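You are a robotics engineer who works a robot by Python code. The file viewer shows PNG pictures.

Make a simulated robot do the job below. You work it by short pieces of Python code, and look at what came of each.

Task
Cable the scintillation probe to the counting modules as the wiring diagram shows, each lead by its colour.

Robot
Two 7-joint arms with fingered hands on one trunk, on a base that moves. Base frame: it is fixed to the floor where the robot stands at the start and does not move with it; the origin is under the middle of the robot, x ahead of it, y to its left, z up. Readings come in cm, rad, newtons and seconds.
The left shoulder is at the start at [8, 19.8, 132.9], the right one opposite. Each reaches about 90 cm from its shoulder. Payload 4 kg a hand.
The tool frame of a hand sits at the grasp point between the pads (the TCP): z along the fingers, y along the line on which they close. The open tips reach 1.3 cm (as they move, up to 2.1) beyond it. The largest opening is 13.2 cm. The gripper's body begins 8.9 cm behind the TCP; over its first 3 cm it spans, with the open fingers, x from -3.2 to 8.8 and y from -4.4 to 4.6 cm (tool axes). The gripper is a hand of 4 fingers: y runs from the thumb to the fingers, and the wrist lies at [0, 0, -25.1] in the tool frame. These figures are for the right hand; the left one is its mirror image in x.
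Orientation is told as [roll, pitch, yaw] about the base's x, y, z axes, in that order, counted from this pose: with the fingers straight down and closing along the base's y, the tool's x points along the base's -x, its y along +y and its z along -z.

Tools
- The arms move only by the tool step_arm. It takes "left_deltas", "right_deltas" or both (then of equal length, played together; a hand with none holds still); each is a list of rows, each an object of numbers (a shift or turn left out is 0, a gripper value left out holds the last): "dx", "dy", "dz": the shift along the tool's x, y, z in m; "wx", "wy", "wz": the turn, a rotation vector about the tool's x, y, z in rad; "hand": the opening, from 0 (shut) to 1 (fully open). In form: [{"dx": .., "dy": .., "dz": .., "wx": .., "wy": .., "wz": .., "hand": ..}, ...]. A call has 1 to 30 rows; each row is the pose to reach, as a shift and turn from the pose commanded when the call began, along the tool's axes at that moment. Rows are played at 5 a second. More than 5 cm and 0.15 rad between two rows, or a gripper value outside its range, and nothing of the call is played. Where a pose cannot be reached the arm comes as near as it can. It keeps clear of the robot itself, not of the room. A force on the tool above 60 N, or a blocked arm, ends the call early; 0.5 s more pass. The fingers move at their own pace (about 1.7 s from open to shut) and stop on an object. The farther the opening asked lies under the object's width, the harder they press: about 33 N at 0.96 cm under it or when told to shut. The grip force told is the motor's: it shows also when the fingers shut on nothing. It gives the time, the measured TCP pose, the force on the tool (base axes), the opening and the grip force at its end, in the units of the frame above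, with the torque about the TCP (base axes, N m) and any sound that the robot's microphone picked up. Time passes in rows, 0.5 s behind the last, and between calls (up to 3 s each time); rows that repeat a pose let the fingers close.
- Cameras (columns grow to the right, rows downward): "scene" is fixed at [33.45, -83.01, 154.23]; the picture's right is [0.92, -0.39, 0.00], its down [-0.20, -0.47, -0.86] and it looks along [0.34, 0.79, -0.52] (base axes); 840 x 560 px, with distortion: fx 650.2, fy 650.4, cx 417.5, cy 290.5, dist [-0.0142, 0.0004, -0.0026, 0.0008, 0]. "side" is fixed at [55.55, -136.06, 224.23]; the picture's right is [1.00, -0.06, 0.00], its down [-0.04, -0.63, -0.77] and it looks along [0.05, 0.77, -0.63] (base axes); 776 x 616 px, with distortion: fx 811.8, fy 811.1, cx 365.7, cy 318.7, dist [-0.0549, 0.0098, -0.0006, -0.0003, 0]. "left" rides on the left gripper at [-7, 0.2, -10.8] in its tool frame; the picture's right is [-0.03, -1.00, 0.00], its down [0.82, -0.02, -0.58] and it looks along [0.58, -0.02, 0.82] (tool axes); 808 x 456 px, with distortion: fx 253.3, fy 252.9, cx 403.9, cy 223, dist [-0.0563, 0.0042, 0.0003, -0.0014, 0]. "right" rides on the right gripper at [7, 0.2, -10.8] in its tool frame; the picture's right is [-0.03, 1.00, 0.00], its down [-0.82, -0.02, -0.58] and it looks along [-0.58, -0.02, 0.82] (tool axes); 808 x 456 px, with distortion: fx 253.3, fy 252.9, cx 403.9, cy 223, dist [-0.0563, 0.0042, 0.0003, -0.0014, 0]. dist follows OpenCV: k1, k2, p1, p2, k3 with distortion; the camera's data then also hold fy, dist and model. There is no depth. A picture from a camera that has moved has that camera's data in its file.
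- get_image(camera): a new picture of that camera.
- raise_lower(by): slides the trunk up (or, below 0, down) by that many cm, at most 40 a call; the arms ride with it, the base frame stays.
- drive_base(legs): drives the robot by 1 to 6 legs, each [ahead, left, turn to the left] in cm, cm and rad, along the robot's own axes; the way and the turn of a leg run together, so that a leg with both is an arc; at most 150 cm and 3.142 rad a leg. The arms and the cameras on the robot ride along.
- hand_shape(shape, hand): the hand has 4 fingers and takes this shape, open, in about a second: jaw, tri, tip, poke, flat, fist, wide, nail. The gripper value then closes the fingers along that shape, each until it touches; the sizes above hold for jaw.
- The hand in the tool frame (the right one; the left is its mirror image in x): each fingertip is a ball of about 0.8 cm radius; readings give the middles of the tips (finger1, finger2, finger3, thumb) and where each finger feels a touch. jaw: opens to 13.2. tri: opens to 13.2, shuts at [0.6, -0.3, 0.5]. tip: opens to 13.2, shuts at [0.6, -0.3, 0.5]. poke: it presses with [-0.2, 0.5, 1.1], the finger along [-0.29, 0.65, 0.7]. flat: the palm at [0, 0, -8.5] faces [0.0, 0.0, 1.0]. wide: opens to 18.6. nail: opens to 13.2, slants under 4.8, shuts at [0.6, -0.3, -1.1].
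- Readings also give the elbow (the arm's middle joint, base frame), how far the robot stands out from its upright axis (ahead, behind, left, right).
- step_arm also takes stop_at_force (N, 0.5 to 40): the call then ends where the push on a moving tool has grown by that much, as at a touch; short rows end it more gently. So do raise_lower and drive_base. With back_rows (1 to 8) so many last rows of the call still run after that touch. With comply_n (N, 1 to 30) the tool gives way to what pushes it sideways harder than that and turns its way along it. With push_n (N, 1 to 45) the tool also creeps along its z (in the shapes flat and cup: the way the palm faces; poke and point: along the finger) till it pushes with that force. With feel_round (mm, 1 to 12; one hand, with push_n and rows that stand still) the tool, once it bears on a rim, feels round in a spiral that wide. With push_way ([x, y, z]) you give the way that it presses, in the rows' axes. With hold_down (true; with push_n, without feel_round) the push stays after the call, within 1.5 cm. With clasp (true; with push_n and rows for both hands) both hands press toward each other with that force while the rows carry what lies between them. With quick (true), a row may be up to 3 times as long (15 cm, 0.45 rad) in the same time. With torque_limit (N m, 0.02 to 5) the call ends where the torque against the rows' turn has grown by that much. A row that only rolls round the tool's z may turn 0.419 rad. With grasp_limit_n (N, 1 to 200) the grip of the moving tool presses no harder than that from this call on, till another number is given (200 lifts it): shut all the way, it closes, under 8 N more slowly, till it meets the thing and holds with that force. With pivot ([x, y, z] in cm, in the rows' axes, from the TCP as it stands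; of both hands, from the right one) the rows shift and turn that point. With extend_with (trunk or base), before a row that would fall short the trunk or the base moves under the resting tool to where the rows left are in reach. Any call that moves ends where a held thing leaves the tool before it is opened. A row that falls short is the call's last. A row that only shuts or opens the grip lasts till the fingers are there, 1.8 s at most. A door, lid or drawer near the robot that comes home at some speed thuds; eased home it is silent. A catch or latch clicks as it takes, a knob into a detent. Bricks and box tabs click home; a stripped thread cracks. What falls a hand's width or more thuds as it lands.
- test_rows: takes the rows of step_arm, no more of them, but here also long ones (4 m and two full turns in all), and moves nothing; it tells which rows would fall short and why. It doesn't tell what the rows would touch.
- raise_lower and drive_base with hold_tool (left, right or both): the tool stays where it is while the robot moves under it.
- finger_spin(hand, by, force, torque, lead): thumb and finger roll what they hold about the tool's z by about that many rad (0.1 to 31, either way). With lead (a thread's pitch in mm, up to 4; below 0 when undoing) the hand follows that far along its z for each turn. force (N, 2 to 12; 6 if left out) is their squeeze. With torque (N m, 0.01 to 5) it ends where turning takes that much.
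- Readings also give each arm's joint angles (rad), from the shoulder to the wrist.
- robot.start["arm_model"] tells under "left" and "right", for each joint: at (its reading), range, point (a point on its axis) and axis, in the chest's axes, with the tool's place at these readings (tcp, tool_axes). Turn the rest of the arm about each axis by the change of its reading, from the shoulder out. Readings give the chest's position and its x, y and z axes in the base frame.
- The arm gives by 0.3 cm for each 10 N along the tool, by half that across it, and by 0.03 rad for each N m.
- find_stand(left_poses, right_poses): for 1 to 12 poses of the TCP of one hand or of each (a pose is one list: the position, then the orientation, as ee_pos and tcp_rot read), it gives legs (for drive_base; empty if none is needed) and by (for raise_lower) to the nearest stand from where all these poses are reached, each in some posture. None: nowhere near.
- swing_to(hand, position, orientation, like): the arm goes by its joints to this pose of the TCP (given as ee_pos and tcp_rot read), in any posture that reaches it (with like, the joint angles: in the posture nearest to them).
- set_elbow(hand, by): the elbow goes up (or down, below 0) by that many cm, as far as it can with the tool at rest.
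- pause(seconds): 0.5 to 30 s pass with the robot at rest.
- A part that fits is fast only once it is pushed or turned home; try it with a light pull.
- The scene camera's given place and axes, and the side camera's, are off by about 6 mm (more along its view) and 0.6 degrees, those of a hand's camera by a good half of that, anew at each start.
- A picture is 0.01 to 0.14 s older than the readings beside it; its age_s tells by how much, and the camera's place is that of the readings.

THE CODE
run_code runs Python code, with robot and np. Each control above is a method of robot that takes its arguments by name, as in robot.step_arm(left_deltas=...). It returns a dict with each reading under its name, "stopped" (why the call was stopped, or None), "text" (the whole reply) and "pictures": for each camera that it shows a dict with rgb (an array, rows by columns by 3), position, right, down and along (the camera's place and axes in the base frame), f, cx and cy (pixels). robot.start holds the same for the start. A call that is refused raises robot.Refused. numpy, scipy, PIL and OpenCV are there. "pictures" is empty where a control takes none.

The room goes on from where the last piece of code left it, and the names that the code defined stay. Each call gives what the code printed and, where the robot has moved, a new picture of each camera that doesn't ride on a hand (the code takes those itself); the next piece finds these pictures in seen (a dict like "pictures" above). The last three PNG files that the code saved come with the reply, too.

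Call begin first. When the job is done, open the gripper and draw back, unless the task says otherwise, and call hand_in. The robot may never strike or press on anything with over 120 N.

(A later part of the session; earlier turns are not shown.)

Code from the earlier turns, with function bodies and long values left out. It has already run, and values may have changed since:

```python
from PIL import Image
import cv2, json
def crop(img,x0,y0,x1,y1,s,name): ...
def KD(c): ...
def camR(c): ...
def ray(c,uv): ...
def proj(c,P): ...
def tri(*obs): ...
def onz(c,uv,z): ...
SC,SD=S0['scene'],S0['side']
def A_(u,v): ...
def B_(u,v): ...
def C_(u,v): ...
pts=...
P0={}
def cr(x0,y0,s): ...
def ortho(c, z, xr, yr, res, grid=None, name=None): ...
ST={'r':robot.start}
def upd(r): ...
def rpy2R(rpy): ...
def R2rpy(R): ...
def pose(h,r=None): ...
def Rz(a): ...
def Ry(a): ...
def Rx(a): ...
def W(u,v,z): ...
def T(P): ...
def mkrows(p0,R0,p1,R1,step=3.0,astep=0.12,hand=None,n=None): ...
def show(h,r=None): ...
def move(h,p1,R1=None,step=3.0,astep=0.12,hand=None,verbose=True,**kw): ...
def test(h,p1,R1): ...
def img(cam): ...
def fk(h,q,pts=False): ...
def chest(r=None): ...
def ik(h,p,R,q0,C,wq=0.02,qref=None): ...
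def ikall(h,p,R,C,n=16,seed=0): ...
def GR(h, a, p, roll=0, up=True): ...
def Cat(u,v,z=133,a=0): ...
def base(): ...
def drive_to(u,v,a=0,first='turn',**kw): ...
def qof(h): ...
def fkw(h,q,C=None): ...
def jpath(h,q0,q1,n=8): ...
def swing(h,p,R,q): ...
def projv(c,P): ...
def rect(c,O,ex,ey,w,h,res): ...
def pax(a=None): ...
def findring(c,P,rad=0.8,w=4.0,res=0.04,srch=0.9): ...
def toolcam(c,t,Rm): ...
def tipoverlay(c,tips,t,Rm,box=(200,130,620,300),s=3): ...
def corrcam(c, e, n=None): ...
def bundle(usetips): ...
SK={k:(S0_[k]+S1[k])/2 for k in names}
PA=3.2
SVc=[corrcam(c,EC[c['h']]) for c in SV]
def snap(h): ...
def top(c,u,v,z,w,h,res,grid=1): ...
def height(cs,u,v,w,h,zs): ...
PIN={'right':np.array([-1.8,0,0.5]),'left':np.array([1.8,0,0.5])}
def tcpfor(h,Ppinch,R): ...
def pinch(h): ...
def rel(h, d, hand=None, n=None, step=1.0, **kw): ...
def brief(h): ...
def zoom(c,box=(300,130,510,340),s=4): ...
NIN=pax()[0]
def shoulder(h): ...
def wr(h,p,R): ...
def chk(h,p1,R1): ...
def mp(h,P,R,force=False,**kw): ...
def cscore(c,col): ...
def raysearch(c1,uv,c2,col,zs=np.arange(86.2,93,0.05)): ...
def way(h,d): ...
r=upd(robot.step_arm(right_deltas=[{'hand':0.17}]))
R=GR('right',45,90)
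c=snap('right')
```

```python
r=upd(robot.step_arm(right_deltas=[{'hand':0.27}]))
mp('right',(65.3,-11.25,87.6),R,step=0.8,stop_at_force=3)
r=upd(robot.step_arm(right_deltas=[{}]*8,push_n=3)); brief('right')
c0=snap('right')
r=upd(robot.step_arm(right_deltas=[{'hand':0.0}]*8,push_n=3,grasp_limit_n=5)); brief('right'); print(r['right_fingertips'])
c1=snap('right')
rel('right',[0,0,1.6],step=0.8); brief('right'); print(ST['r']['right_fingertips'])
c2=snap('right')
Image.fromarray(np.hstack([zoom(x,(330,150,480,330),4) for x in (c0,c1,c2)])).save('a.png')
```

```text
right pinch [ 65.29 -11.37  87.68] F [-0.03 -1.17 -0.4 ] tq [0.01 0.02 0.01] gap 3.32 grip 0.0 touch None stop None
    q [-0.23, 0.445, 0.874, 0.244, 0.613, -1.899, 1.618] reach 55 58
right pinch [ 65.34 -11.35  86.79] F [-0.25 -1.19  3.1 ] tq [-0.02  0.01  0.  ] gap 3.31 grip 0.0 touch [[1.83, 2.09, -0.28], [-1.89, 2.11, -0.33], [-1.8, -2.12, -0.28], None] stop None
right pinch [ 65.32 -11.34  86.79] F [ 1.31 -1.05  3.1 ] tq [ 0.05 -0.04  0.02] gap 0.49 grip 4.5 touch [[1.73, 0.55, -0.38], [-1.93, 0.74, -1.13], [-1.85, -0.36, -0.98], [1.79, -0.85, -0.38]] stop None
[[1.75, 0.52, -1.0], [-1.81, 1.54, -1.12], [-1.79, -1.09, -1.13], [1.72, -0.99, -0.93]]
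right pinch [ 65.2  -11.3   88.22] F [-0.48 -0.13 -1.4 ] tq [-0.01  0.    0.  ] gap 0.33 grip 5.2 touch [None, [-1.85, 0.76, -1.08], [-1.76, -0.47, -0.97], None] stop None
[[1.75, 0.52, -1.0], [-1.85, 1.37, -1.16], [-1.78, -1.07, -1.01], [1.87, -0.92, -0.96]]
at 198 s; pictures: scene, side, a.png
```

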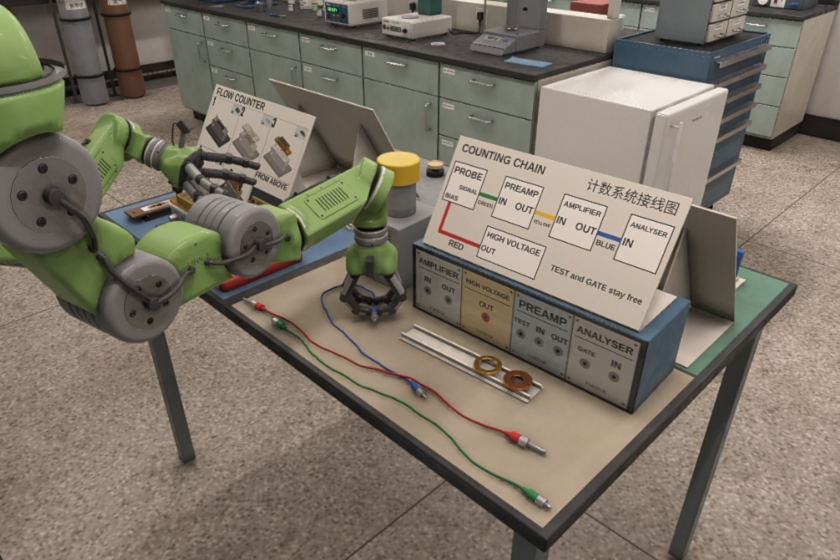

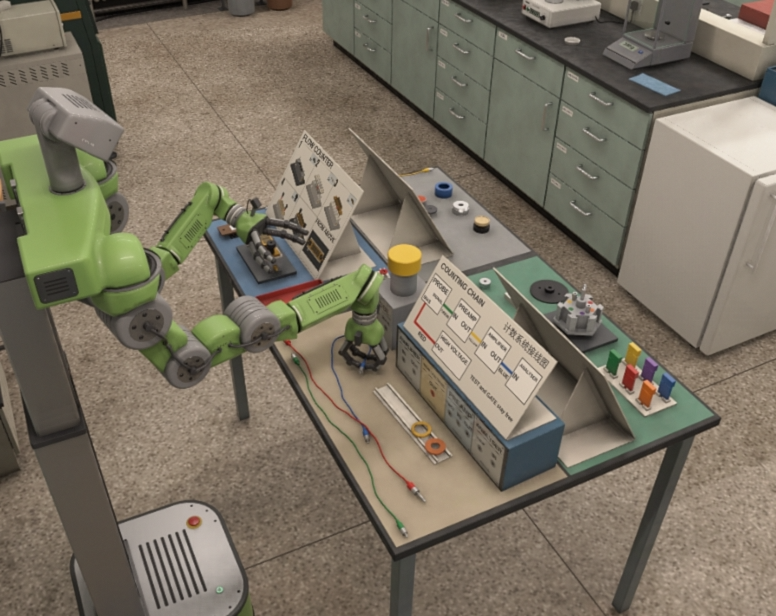

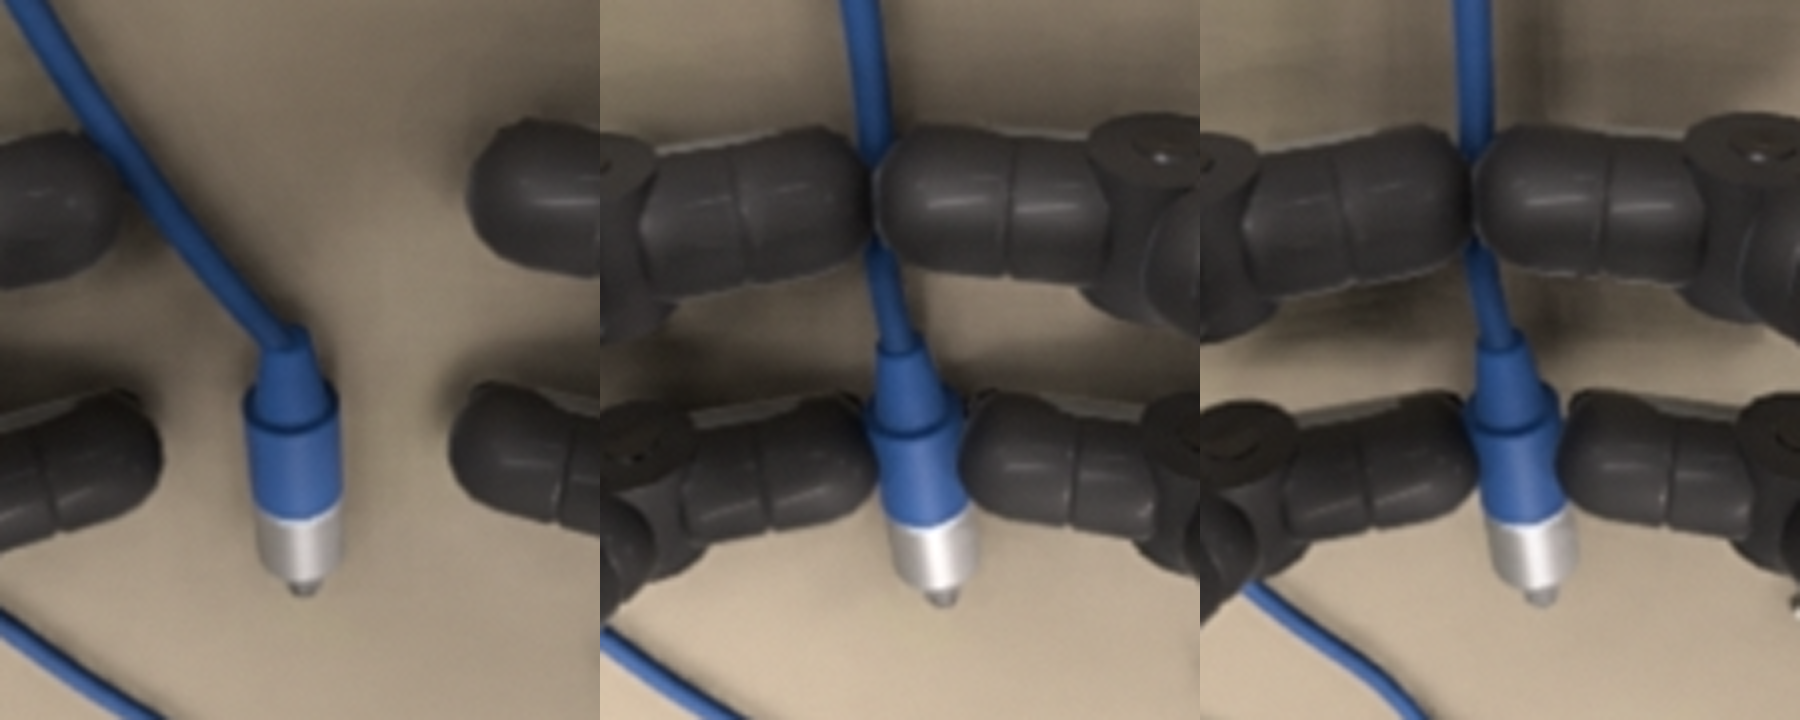

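```python
cs=[c2]
for t in (10,20):
    upd(robot.pause(seconds=t)); brief('right'); print(ST['r']['right_fingertips']); cs.append(snap('right'))
Image.fromarray(np.hstack([zoom(x,(330,150,480,330),4) for x in cs])).save('a.png')
```

```text
right pinch [ 65.25 -11.33  88.23] F [ 0.72 -0.07  0.1 ] tq [0.   0.03 0.  ] gap 0.33 grip 4.5 touch [None, [-1.88, 0.78, -1.05], [-1.82, -0.49, -1.02], None] stop None
[[1.75, 0.52, -1.0], [-1.85, 1.37, -1.16], [-1.78, -1.07, -1.01], [1.87, -0.92, -0.96]]
right pinch [ 65.25 -11.33  88.23] F [-0.63 -0.51  0.4 ] tq [0.01 0.01 0.07] gap 0.33 grip 5.4 touch [None, [-1.9, 0.81, -1.13], [-1.82, -0.43, -0.99], None] stop None
[[1.75, 0.52, -1.0], [-1.85, 1.37, -1.16], [-1.78, -1.07, -1.01], [1.87, -0.92, -0.96]]
at 228 s; pictures: scene, side, a.png
```

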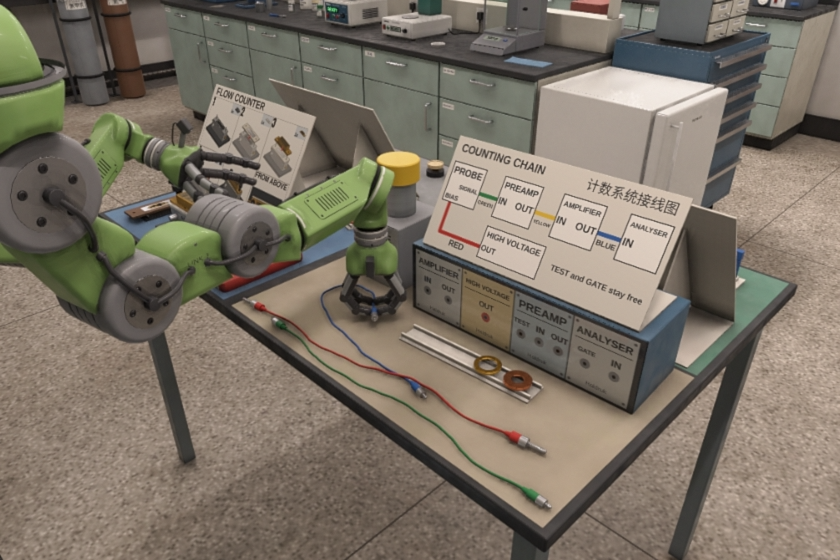

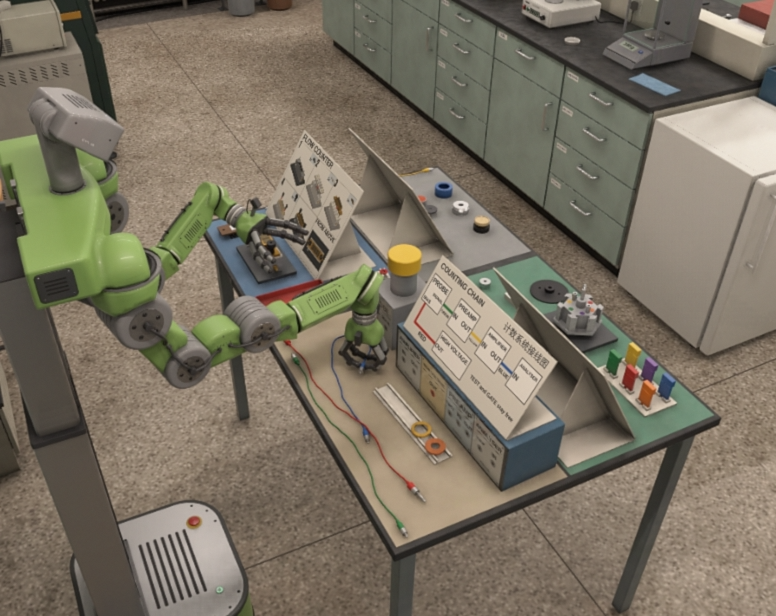

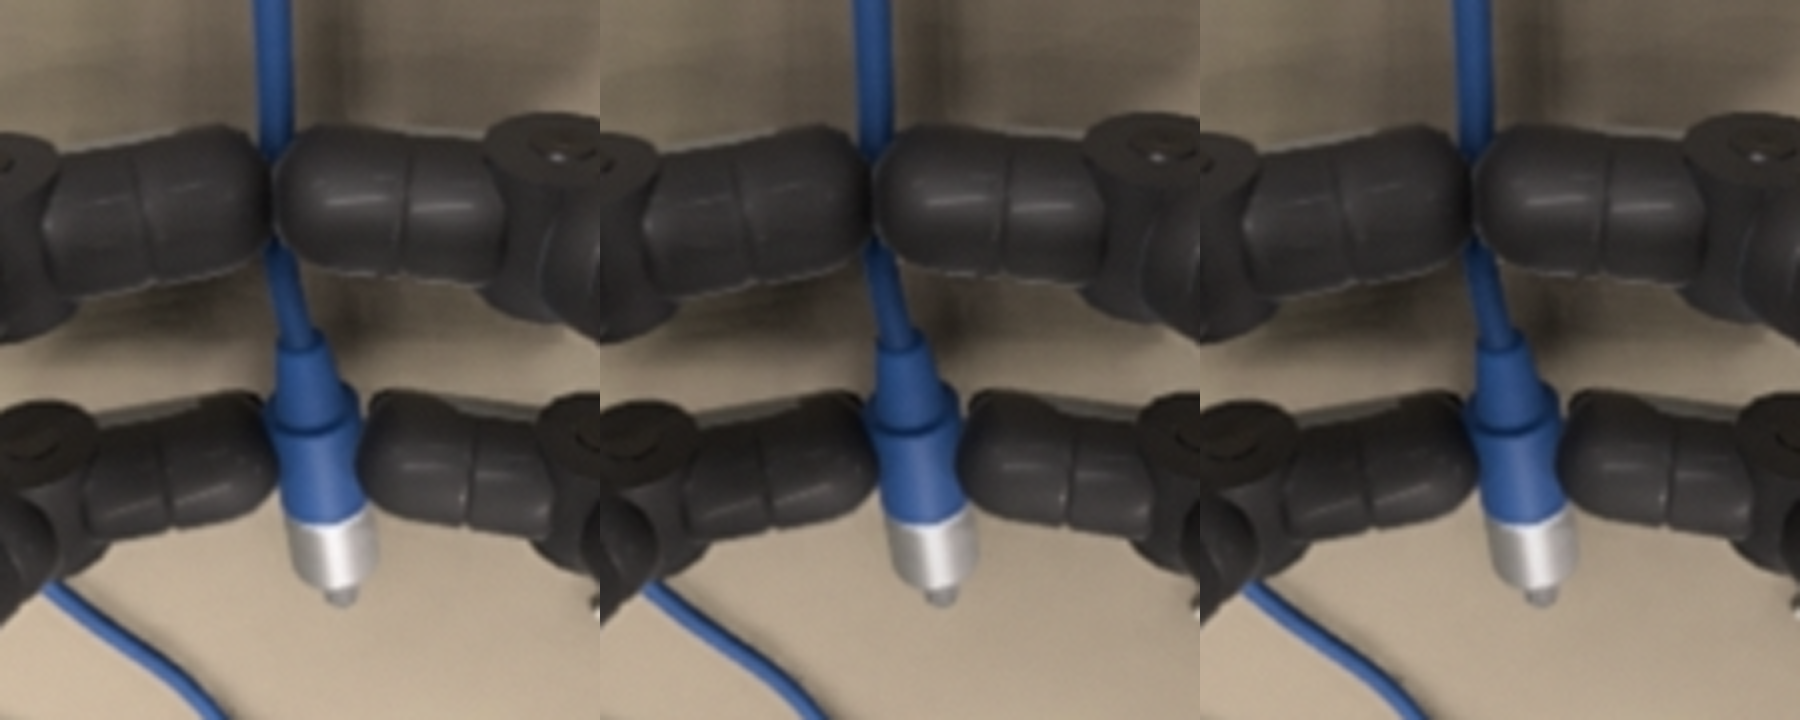

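```python
cs=[cs[-1]]
for f in (12,20):
    r=upd(robot.step_arm(right_deltas=[{'hand':0.0}]*3,grasp_limit_n=f)); brief('right')
    upd(robot.pause(seconds=15)); brief('right'); print(ST['r']['right_fingertips']); cs.append(snap('right'))
    if ST['r'].get('right_touch') is None: break
Image.fromarray(np.hstack([zoom(x,(330,150,480,330),4) for x in cs])).save('a.png')
```

```text
right pinch [ 65.24 -11.32  88.25] F [-0.49 -1.53  0.9 ] tq [0.   0.   0.01] gap 0.27 grip 12.7 touch [None, [-1.9, 0.71, -1.07], [-1.81, -0.52, -0.95], None] stop None
right pinch [ 65.24 -11.32  88.25] F [ 0.76  0.03 -0.5 ] tq [-0.02  0.02  0.  ] gap 0.27 grip 12.2 touch [None, [-1.98, 0.64, -1.05], [-1.8, -0.56, -1.04], None] stop None
[[1.81, 0.42, -1.03], [-1.91, 1.2, -1.36], [-1.8, -0.97, -1.23], [1.86, -0.89, -1.08]]
right pinch [ 65.25 -11.32  88.24] F [-0.11  0.26 -0.1 ] tq [ 0.01 -0.01 -0.02] gap 0.15 grip 20.3 touch [None, [-1.96, 0.76, -0.98], [-1.83, -0.5, -1.03], None] stop None
right pinch [ 65.24 -11.32  88.25] F [ 0.54 -0.53 -0.1 ] tq [ 0.01 -0.01  0.02] gap 0.2 grip 20.0 touch [None, [-1.9, 0.73, -1.05], [-1.64, -0.46, -1.02], None] stop None
[[1.8, 0.39, -1.0], [-1.91, 1.2, -1.36], [-1.82, -0.97, -1.22], [1.87, -0.88, -1.01]]
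at 260 s; pictures: scene, side, a.png
```

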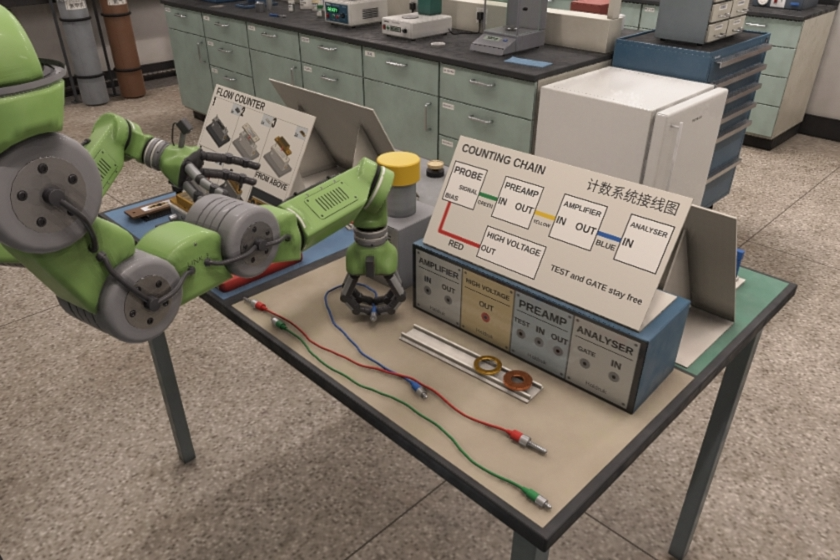

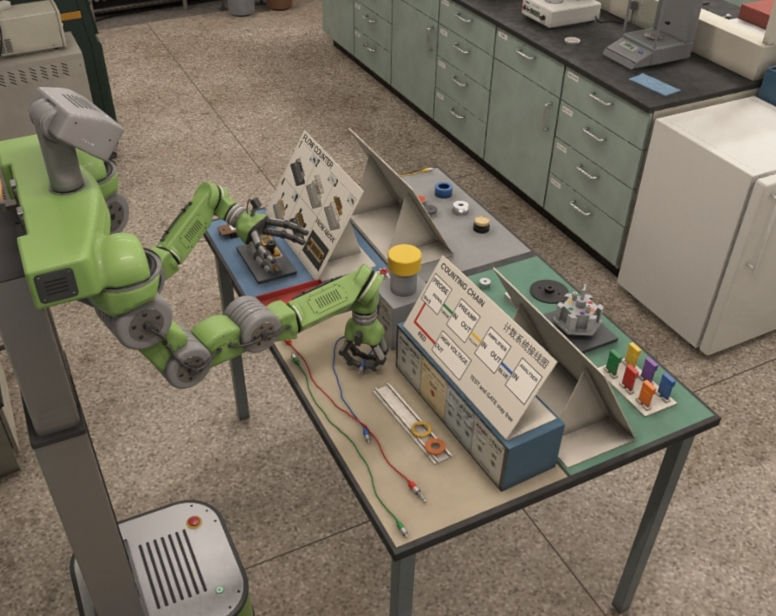

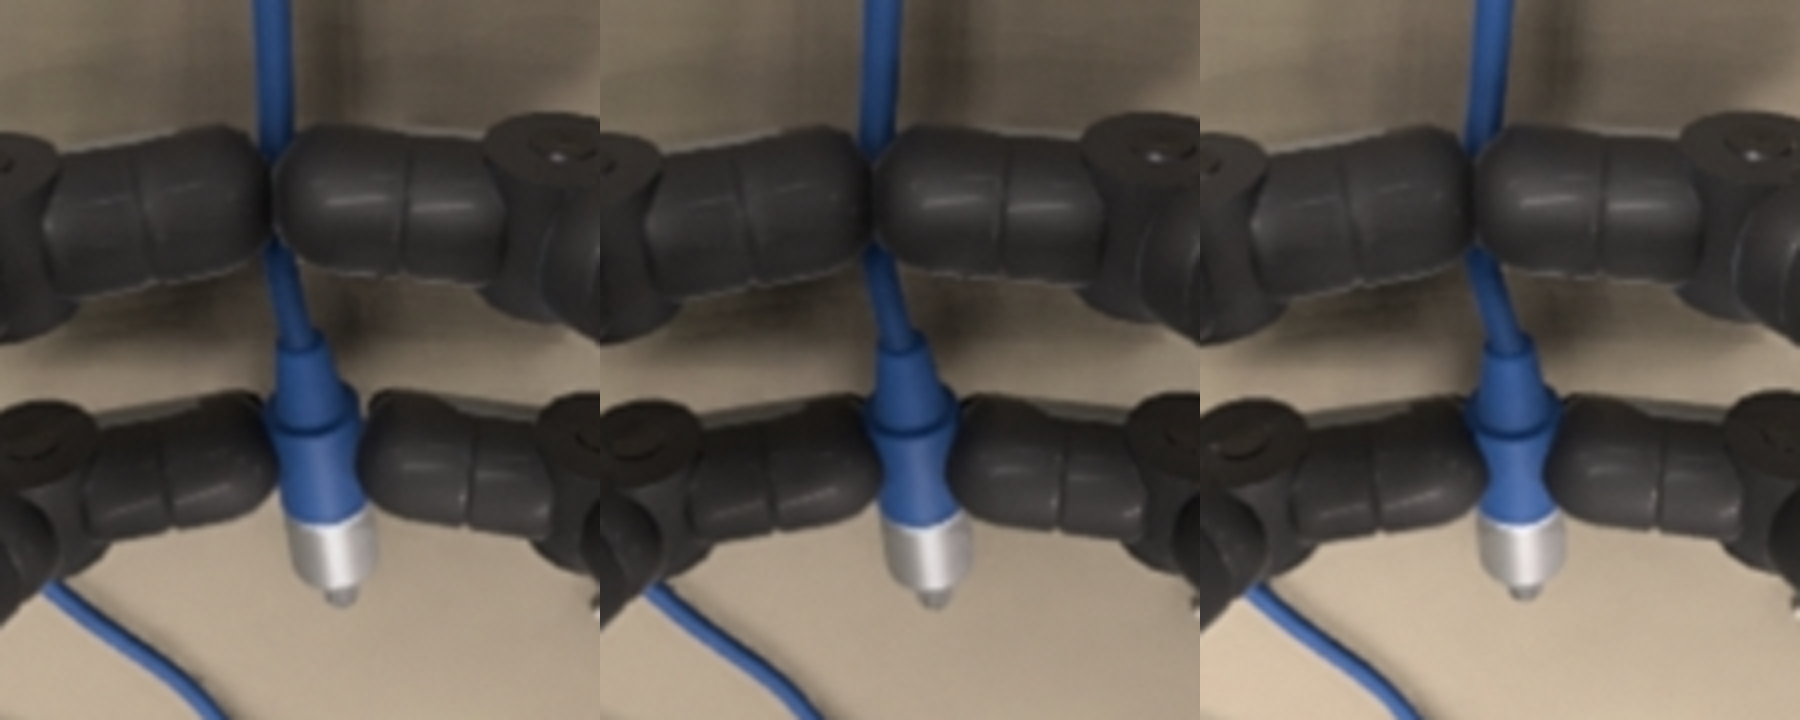

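```python
def held(h):
    t=ST['r'].get(h+'_touch'); return t is not None and sum(x is not None for x in t)>=2
for P,a in [((64.5,-12,89.5),90),((64,-14,90),135),((65,-17,90.5),183.2)]:
    mp('right',P,GR('right',a,90),step=1,astep=0.07)
    if not held('right'): print('LOST'); break
c=snap('right')
Image.fromarray(np.hstack([zoom(c),np.vstack([c['rgb'],np.zeros((384,808,3),'u1')])])).save('a.png')
```

```text
right pinch [ 64.53 -12.03  89.5 ] F [ 1.06 -0.31 -0.4 ] tq [-0.01  0.01 -0.02] gap 0.2 grip 20.0 touch [None, [-1.93, 0.7, -1.0], [-1.7, -0.39, -0.94], None] stop None
    q [-0.239, 0.304, 0.995, 0.367, 0.681, -2.046, 0.92] reach 53 58
right pinch [ 64.08 -13.99  90.04] F [ 0.87 -0.23  0.  ] tq [0.02 0.   0.03] gap 0.12 grip 19.7 touch [None, [-1.92, 0.67, -1.0], [-1.67, -0.4, -1.02], None] stop None
    q [-0.195, 0.18, 1.044, 0.517, 0.757, -2.166, 0.169] reach 51 56
right pinch [ 65.01 -17.03  90.52] F [ 0.63 -0.03 -0.4 ] tq [ 0.01 -0.04 -0.03] gap 0.12 grip 19.9 touch [None, [-1.9, 0.72, -0.83], [-1.69, -0.44, -0.95], None] stop None
    q [-0.108, 0.182, 0.967, 0.649, 0.815, -2.257, -0.707] reach 50 54
at 269 s; pictures: scene, side, a.png
```

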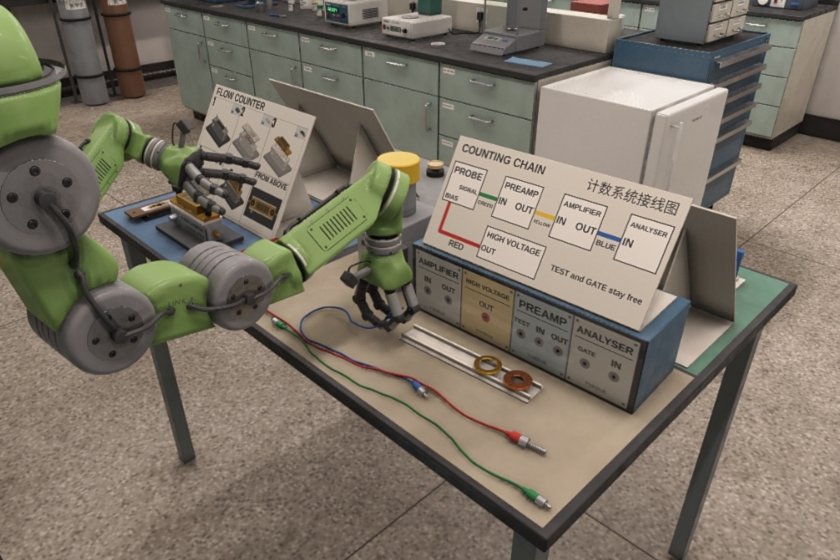

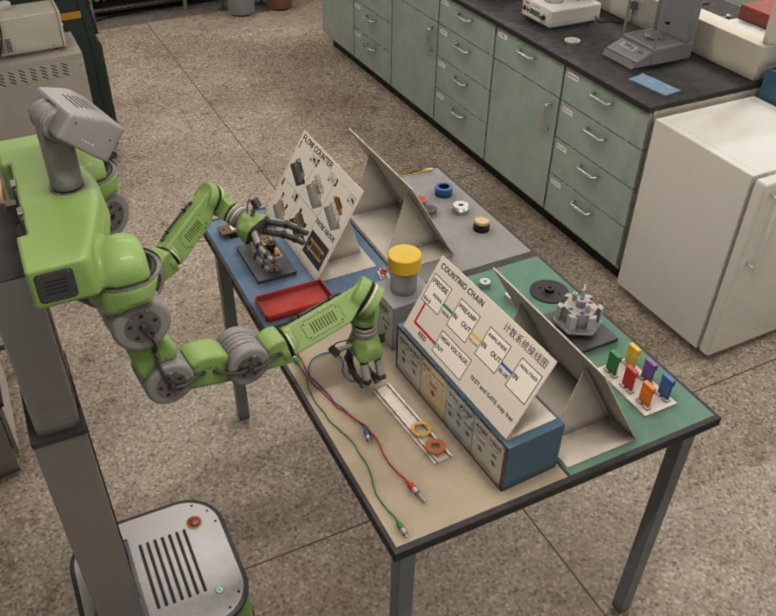

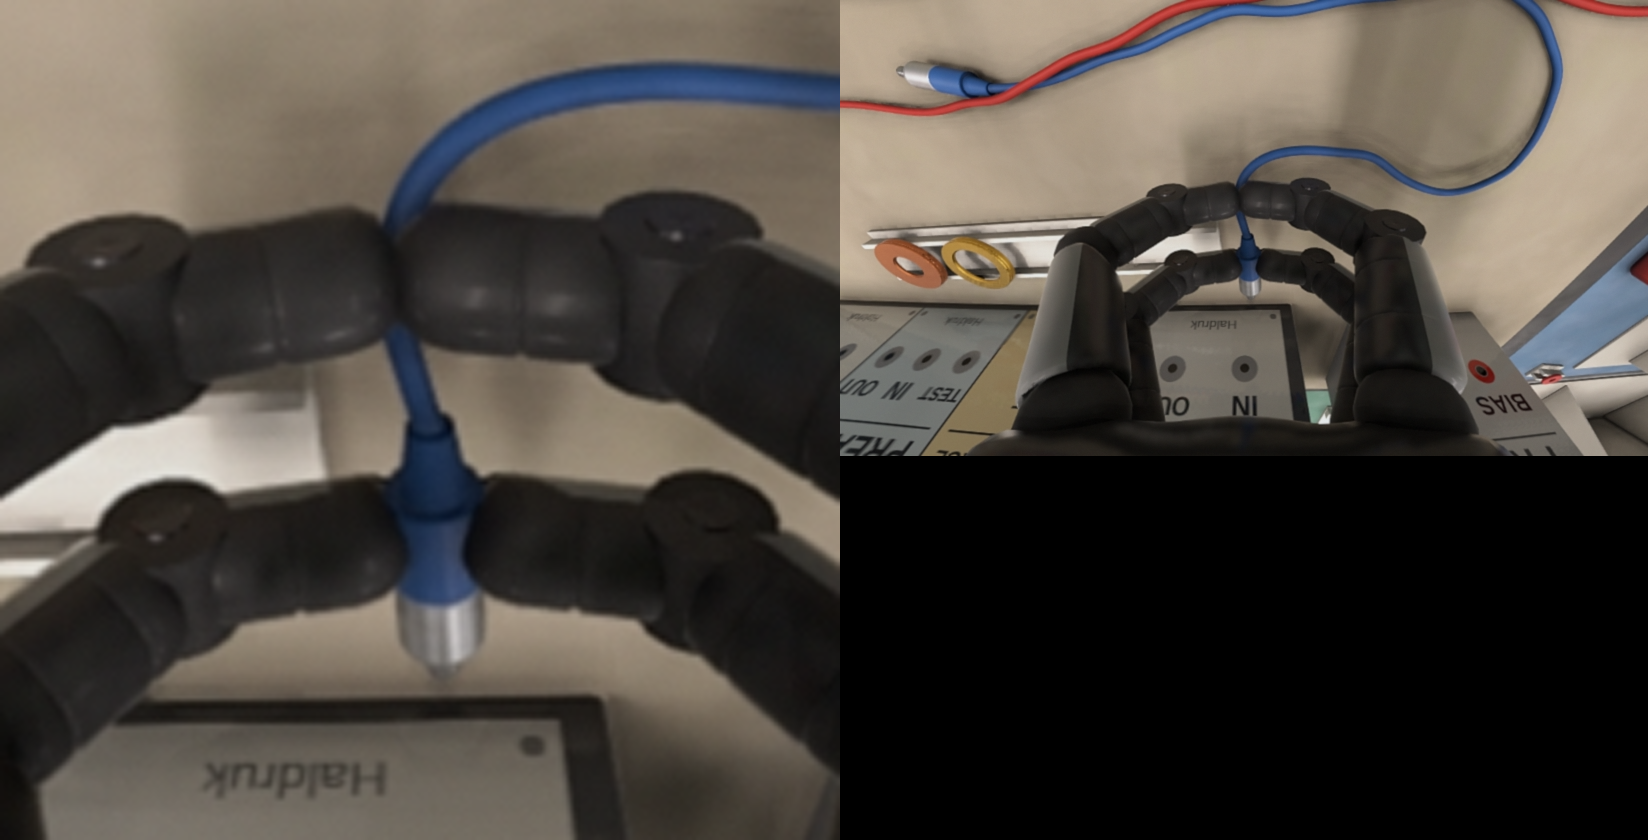

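```python
mp('right',(66,-21.9,91.5),GR('right',183.2,90),step=1,astep=0.07)
mp('left',(62,8,101),GR('left',-70,12),hand=0.0,grasp_limit_n=5)
mp('left',(66.5,-7,93.5),GR('left',-88,10),step=2,stop_at_force=5)
c=snap('right'); cl=snap('left'); brief('right')
def plugmodel(kind):
    r,pl=(0.725,2.9) if kind=='red' else (0.6,0.9)
    # (s along the axis from the barrel's face, radius)
    return [(pl,0.02),(pl-0.1,0.18),(pl-0.25,0.25),(0,0.25),(0,r),(-1.2,r),(-2.7,r),(-2.7,0.42),(-3.7,0.26)]
def drawplug(c,F,ax,kind,half=3.2,s=8,im=None,ctr=None):
    ctr=F-ax*1.0 if ctr is None else ctr
    u0=projv(c,ctr); d=np.linalg.norm(ctr-c['position']); hp=int(half/d*c['f']*1.1)+4
    s=700/(2*hp)
    M=np.array([[s,0,350-s*u0[0]],[0,s,350-s*u0[1]]]); im=cv2.warpAffine(c['rgb'],M,(700,700),flags=cv2.INTER_CUBIC)
    tf=lambda P:np.round((projv(c,P)@M[:,:2].T+M[:,2])*16).astype('i4')
    v=F-c['position']; a=np.cross(ax,v);a/=np.linalg.norm(a); b=np.cross(ax,a)
    m=plugmodel(kind)
    for sg in (1,-1): cv2.polylines(im,[tf(np.array([F+ax*t+sg*a*r for t,r in m]))],False,(0,255,0),1,cv2.LINE_AA,4)
    th=np.linspace(0,2*np.pi,40)[:,None]
    for t,r in [m[4],m[5],m[6],m[8]]: cv2.polylines(im,[tf(F+ax*t+r*(np.cos(th)*a+np.sin(th)*b))],True,(255,255,0),1,cv2.LINE_AA,4)
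    return im,M
p,R=pose('right'); F=p+R@np.array([-3.8,0.13,-1.0]); ax=R@np.array([-1.,0,0])
(i1,M1),(i2,M2)=drawplug(c,F,ax,'blue'),drawplug(cl,F,ax,'blue')
Image.fromarray(np.hstack([i1,i2])).save('a.png'); Image.fromarray(cl['rgb']).save('b.png')
```

```text
right pinch [ 65.81 -21.99  91.49] F [-0.06  0.13  0.1 ] tq [-0.02 -0.    0.  ] gap 0.12 grip 20.2 touch [None, [-1.85, 0.76, -0.91], [-1.72, -0.38, -0.99], None] stop None
    q [-0.012, 0.216, 0.958, 0.637, 0.822, -2.274, -0.791] reach 50 53
left pinch [ 61.95   8.   101.12] F [ 0.37 -0.15 -0.9 ] tq [ 0.01  0.01 -0.02] gap 9.23 grip 0.1 touch None stop None
    q [0.342, -0.175, 1.03, 0.89, 1.997, -1.948, 0.805] reach 39 49
left pinch [66.56 -7.02 93.37] F [ 0.47 -0.18  0.2 ] tq [ 0.03 -0.01  0.01] gap 0.02 grip 4.6 touch None stop None
    q [0.021, 0.473, 0.471, 0.422, 1.988, -1.843, 0.379] reach 43 61
right pinch [ 65.83 -22.02  91.46] F [ 0.69 -0.7   0.2 ] tq [-0.03  0.    0.04] gap 0.12 grip 19.0 touch [None, [-1.92, 0.69, -0.88], [-1.71, -0.39, -0.94], None] stop None
at 279 s; pictures: scene, side, a.png, b.png
```

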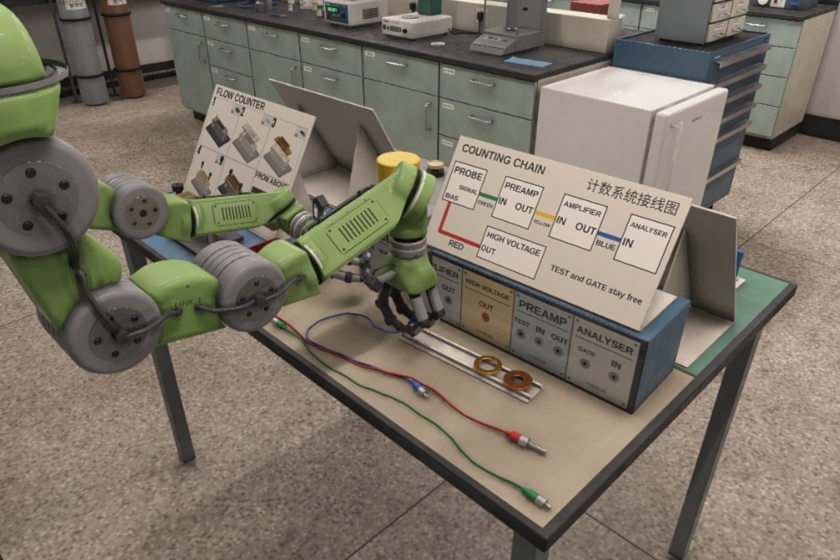

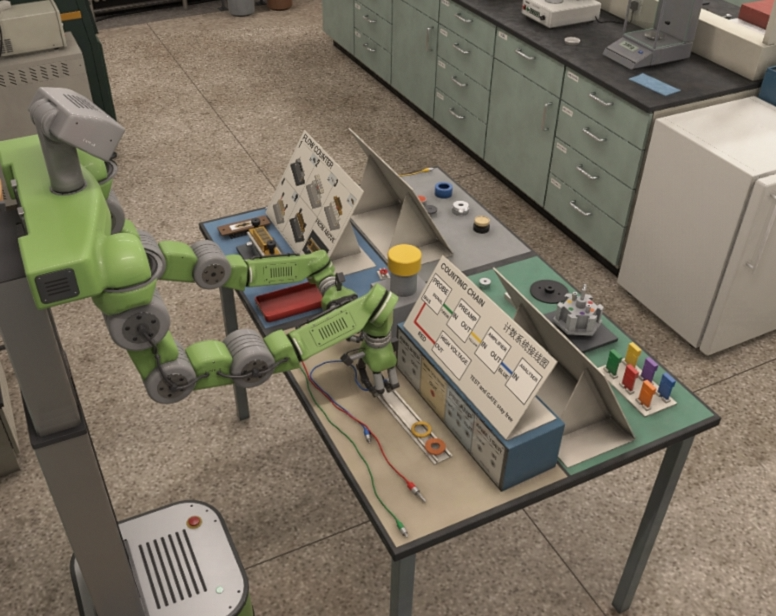

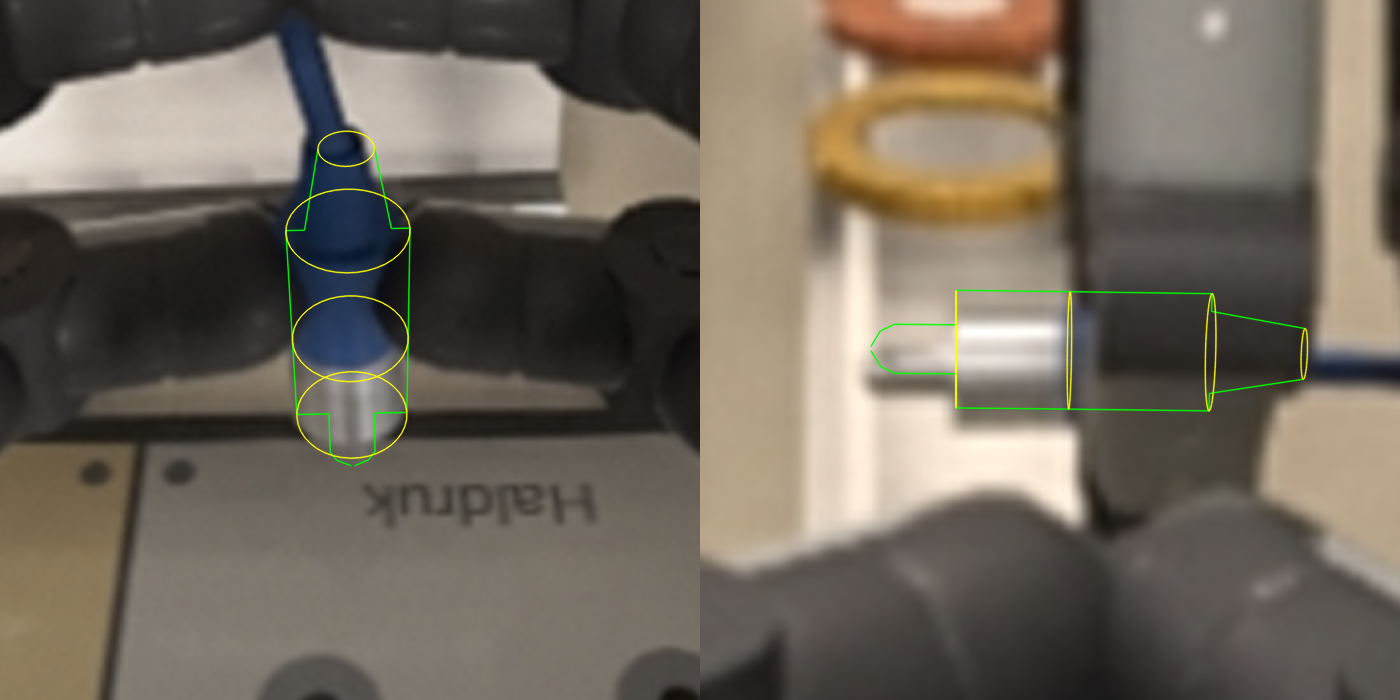

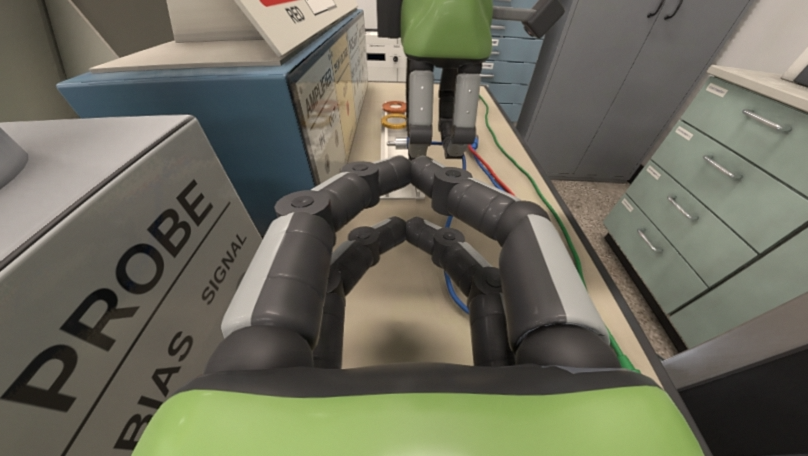

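```python
def pan(P,k='ampout'):
    n,ex,ey=pax(); d=P-SK[k]; return np.array([d@n,-(d@ex),P[2]])
print('module top',pan(tri((SVc[4],(608,92)),(SVc[5],(389,75)),(SVc[6],(162,106)),(cl,(290,73)))[0]))
P,e=tri((SVc[4],(633,82)),(SVc[5],(405,62)),(SVc[6],(183,91)),(cl,(283,57))); print('card BL',pan(P),e)
P,e=tri((SVc[4],(371,70)),(SVc[5],(140,70))); print('probe top',pan(P,'bias'),e)
print('card TL',pan(tri((SC,pts['cardTL'][0]),(SD,pts['cardTL'][1]))[0]), 'cardBR',pan(P0['cardBR']),'TR',pan(P0['cardTR']))
im=rect(cl,SK['ampout']+np.array([0,0,8.])+W(0,6.5,0),-NIN,np.array([0,0,-1.]),20,16,0.025).copy()
for x in range(-10,11):
    for z in range(92,108): cv2.circle(im,(int((10-x)/.025),int((107.53-z)/.025)),2 if x else 3,(0,255,255) if z!=100 else (255,0,0),-1)
Image.fromarray(im).save('a.png')
p,R=pose('right')
im=rect(cl,p+R@np.array([0,0,-9]),R[:,0],R[:,2],20,22,0.025).copy()
for x in range(-10,11):
    for z in range(-20,3): cv2.circle(im,(int((10+x)/.025),int((z+20)/.025)),2,(0,255,255) if z!=-10 and x else (255,0,0),-1)
Image.fromarray(im).save('b.png')
```

```text
module top [ 0.19  8.81 99.99]
card BL [  0.71   7.39 100.55] [0.11, 0.51, 0.4, 0.19]
probe top [ 0.28  3.11 99.98] [0.05, 0.05]
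card TL [  7.18   3.29 120.08] cardBR [ -1.19 -36.41 102.69] TR [  8.18 -36.29 119.42]
at 279 s; pictures: a.png, b.png
```

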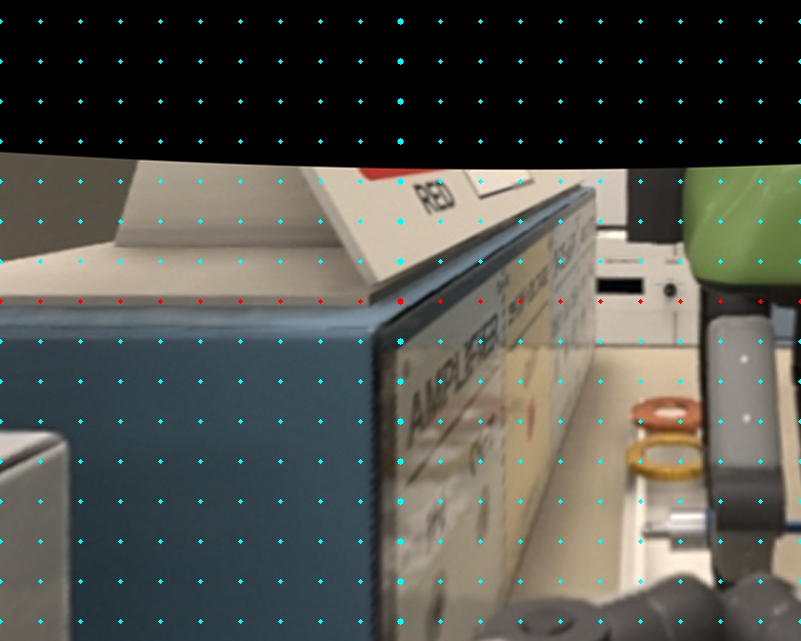

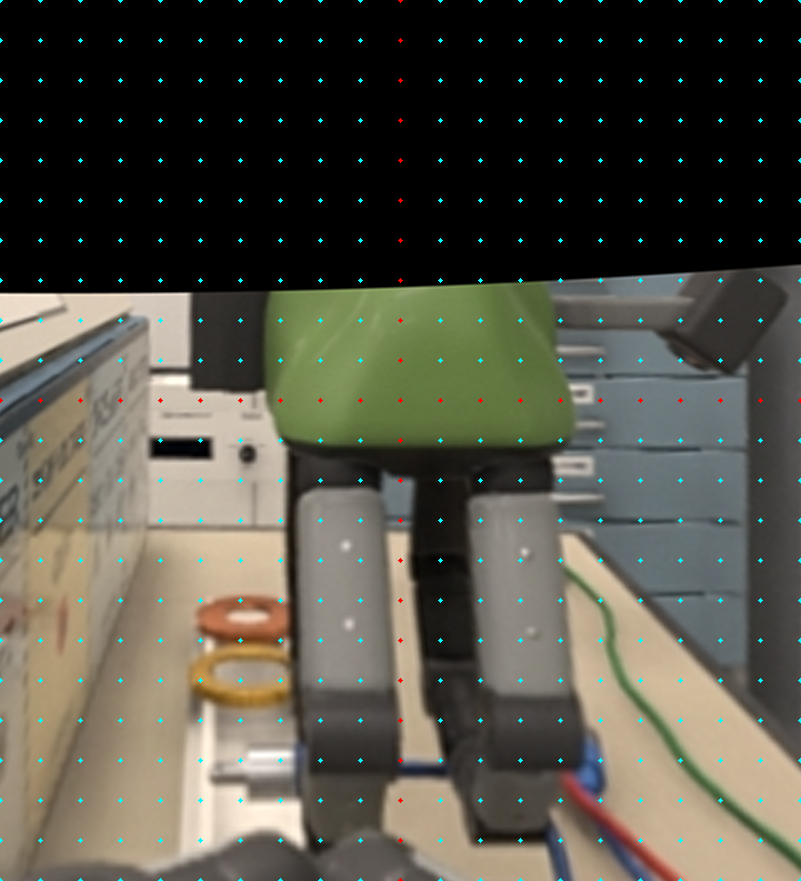

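```python
GP={'right':(np.array([-3.8,0.1,-0.85]),np.array([-1,0.02,0.02]))}
def plugw(h):
    p,R=pose(h); F,a=GP[h]; return p+R@F,R@a/np.linalg.norm(a)
def pl(h,k):
    F,a=plugw(h); d=pan(F,k); n,ex,ey=pax()
    print('   face rel. socket (depth,left,dz):',d-[0,0,SK[k][2]],'yaw %.1f pitch %.1f'%(np.degrees(np.arctan2(-a@ex,a@n)),np.degrees(np.arcsin(a[2]))))
def toplug(h,k,depth,R,off=(0,0),pin=0.9,**kw):
    # put the pin's middle on the socket axis, face at depth (negative: in front)
    F,a=GP[h]; a=a/np.linalg.norm(a); n,ex,ey=pax()
    ref=F+a*pin; tgt=SK[k]+n*(depth+pin)-ex*off[0]-ey*off[1]
    kw.setdefault('verbose',False)
    r=move(h,tgt-R@ref,R,**kw); brief(h); pl(h,k); return r
def views(h,k,kind,cams,name='a.png'):
    F,a=plugw(h); ims=[]
    for cam in cams:
        c=snap(cam); ST['c_'+cam]=c; im,M=drawplug(c,F,a,kind,ctr=F+a*(0.3 if kind!='red' else 1))
        n,ex,ey=pax(); th=np.linspace(0,2*np.pi,40)[:,None]
        for rr in (0.3,0.9): cv2.polylines(im,[np.round((projv(c,SK[k]+rr*(np.cos(th)*ex+np.sin(th)*ey))@M[:,:2].T+M[:,2])*16).astype('i4')],True,(255,0,255),1,cv2.LINE_AA,4)
        ims.append(im)
    Image.fromarray(np.hstack(ims)).save(name)
RI=GR('right',183.2-0.5,93)
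toplug('right','ampout',-3.5,RI,step=1)
toplug('right','ampout',-1.4,RI,step=0.5,stop_at_force=3)
views('right','ampout','blue',['right','left'])
```

```text
right pinch [ 68.66 -22.06  91.58] F [-0.5   0.09 -0.2 ] tq [-0.02  0.02 -0.02] gap 0.12 grip 19.8 touch [None, [-1.88, 0.62, -0.95], [-1.66, -0.37, -0.96], None] stop None
   face rel. socket (depth,left,dz): [-3.55  0.16 -0.09] yaw 0.5 pitch 1.8
right pinch [ 70.95 -22.02  91.55] F [-0.28  0.11 -0.3 ] tq [ 0.03 -0.02  0.01] gap 0.12 grip 20.3 touch [None, [-1.88, 0.72, -0.92], [-1.72, -0.46, -1.03], None] stop None
   face rel. socket (depth,left,dz): [-1.25  0.08 -0.12] yaw 0.7 pitch 2.0
at 283 s; pictures: scene, side, a.png
```

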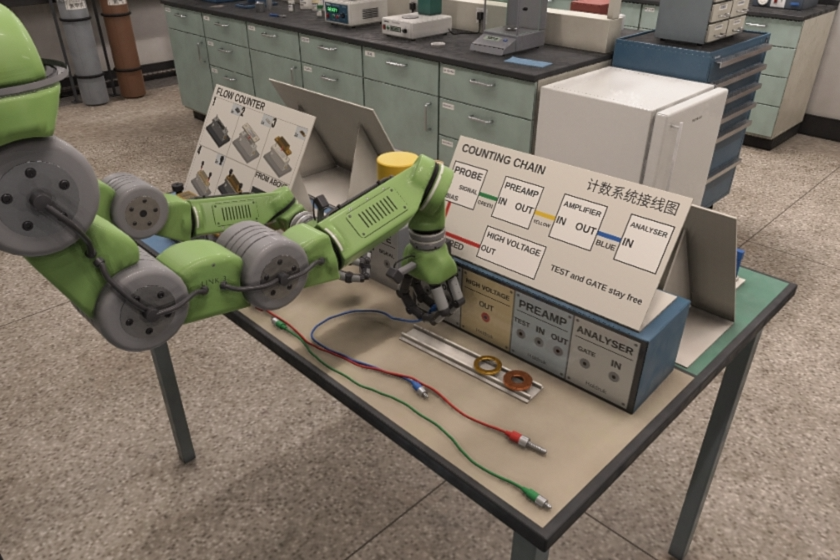

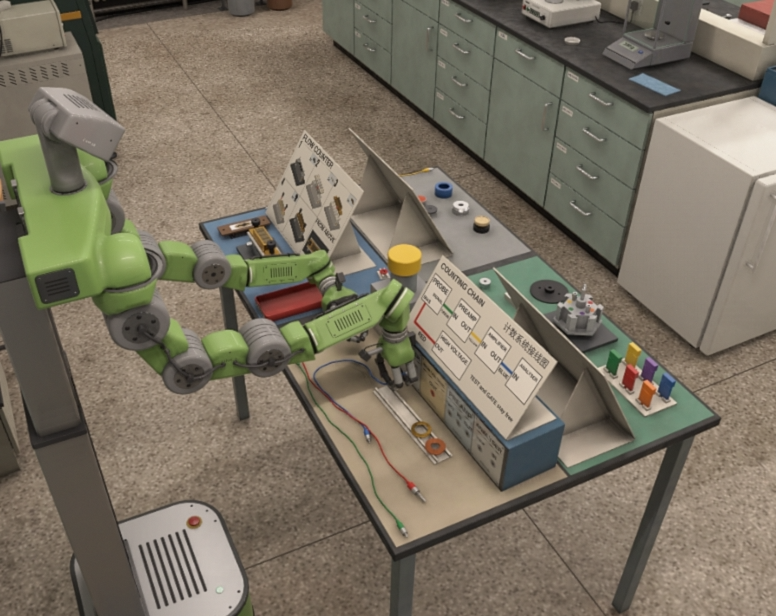

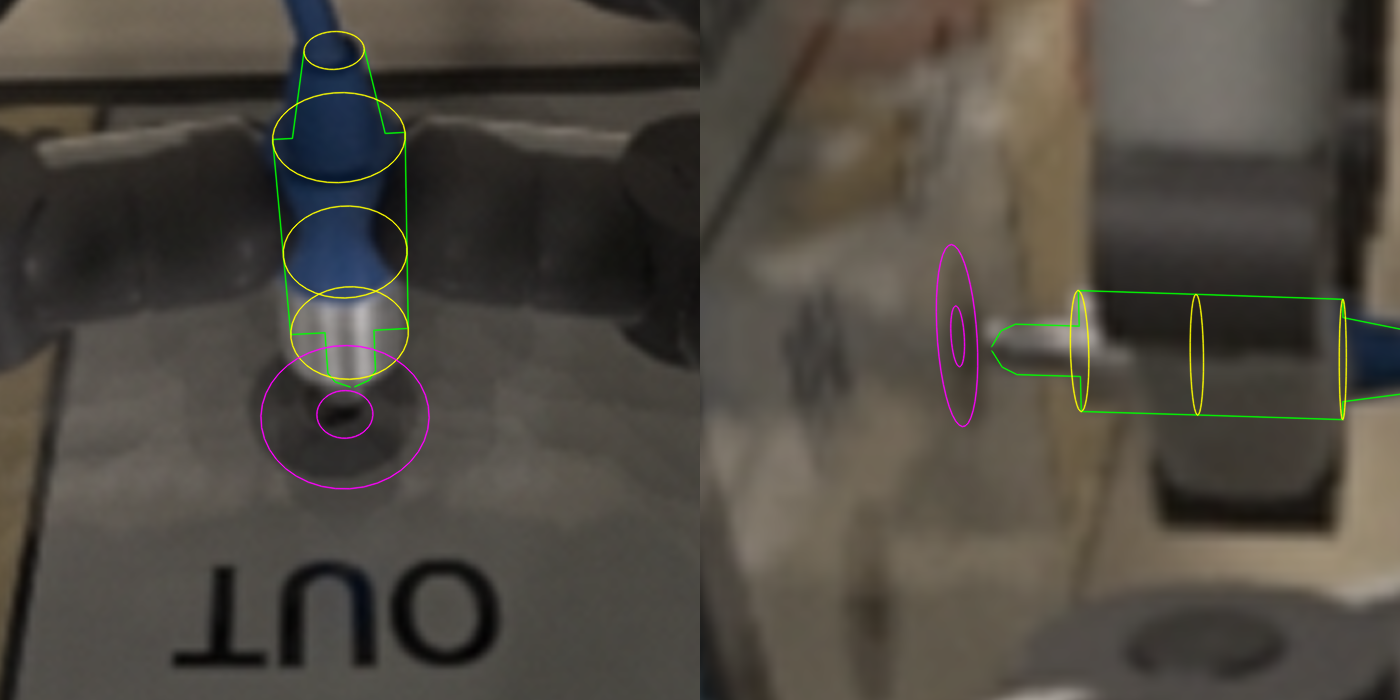

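```python
def relp(h,d,**kw):
    # shift in panel axes: depth, left, up
    return rel(h,Rz(np.radians(PA))@np.array(d,float),**kw)
relp('right',[0,-0.1,0.03],n=1); brief('right'); pl('right','ampout')
relp('right',[1.35,0,0],step=0.1,stop_at_force=4); brief('right'); pl('right','ampout')
views('right','ampout','blue',['right','left'])
```

```text
right pinch [ 70.86 -22.09  91.76] F [-0.14 -0.91 -0.3 ] tq [-0.02 -0.03  0.02] gap 0.12 grip 20.1 touch [None, [-1.89, 0.63, -0.85], [-1.65, -0.45, -0.94], None] stop None
   face rel. socket (depth,left,dz): [-1.35  0.01  0.09] yaw 0.7 pitch 2.0
right pinch [ 71.37 -22.09  91.68] F [-0.15 -0.37 -2.4 ] tq [ 0.01  0.06 -0.02] gap 0.13 grip 20.2 touch [None, [-2.01, 0.72, -0.88], [-1.91, -0.42, -0.81], None] stop stopped in row 8 (right hand): the force on the tool changed by as much as was asked; the commanded pose now lies on the row's line, as far along as the tool got
   >> ["stopped in row 8 (right hand): the force on the tool changed by as much as was asked; the commanded pose now lies on the row's line, as far along as the tool got"]
   face rel. socket (depth,left,dz): [-0.84 -0.02  0.01] yaw 0.5 pitch 1.8
at 285 s; pictures: scene, side, a.png
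```

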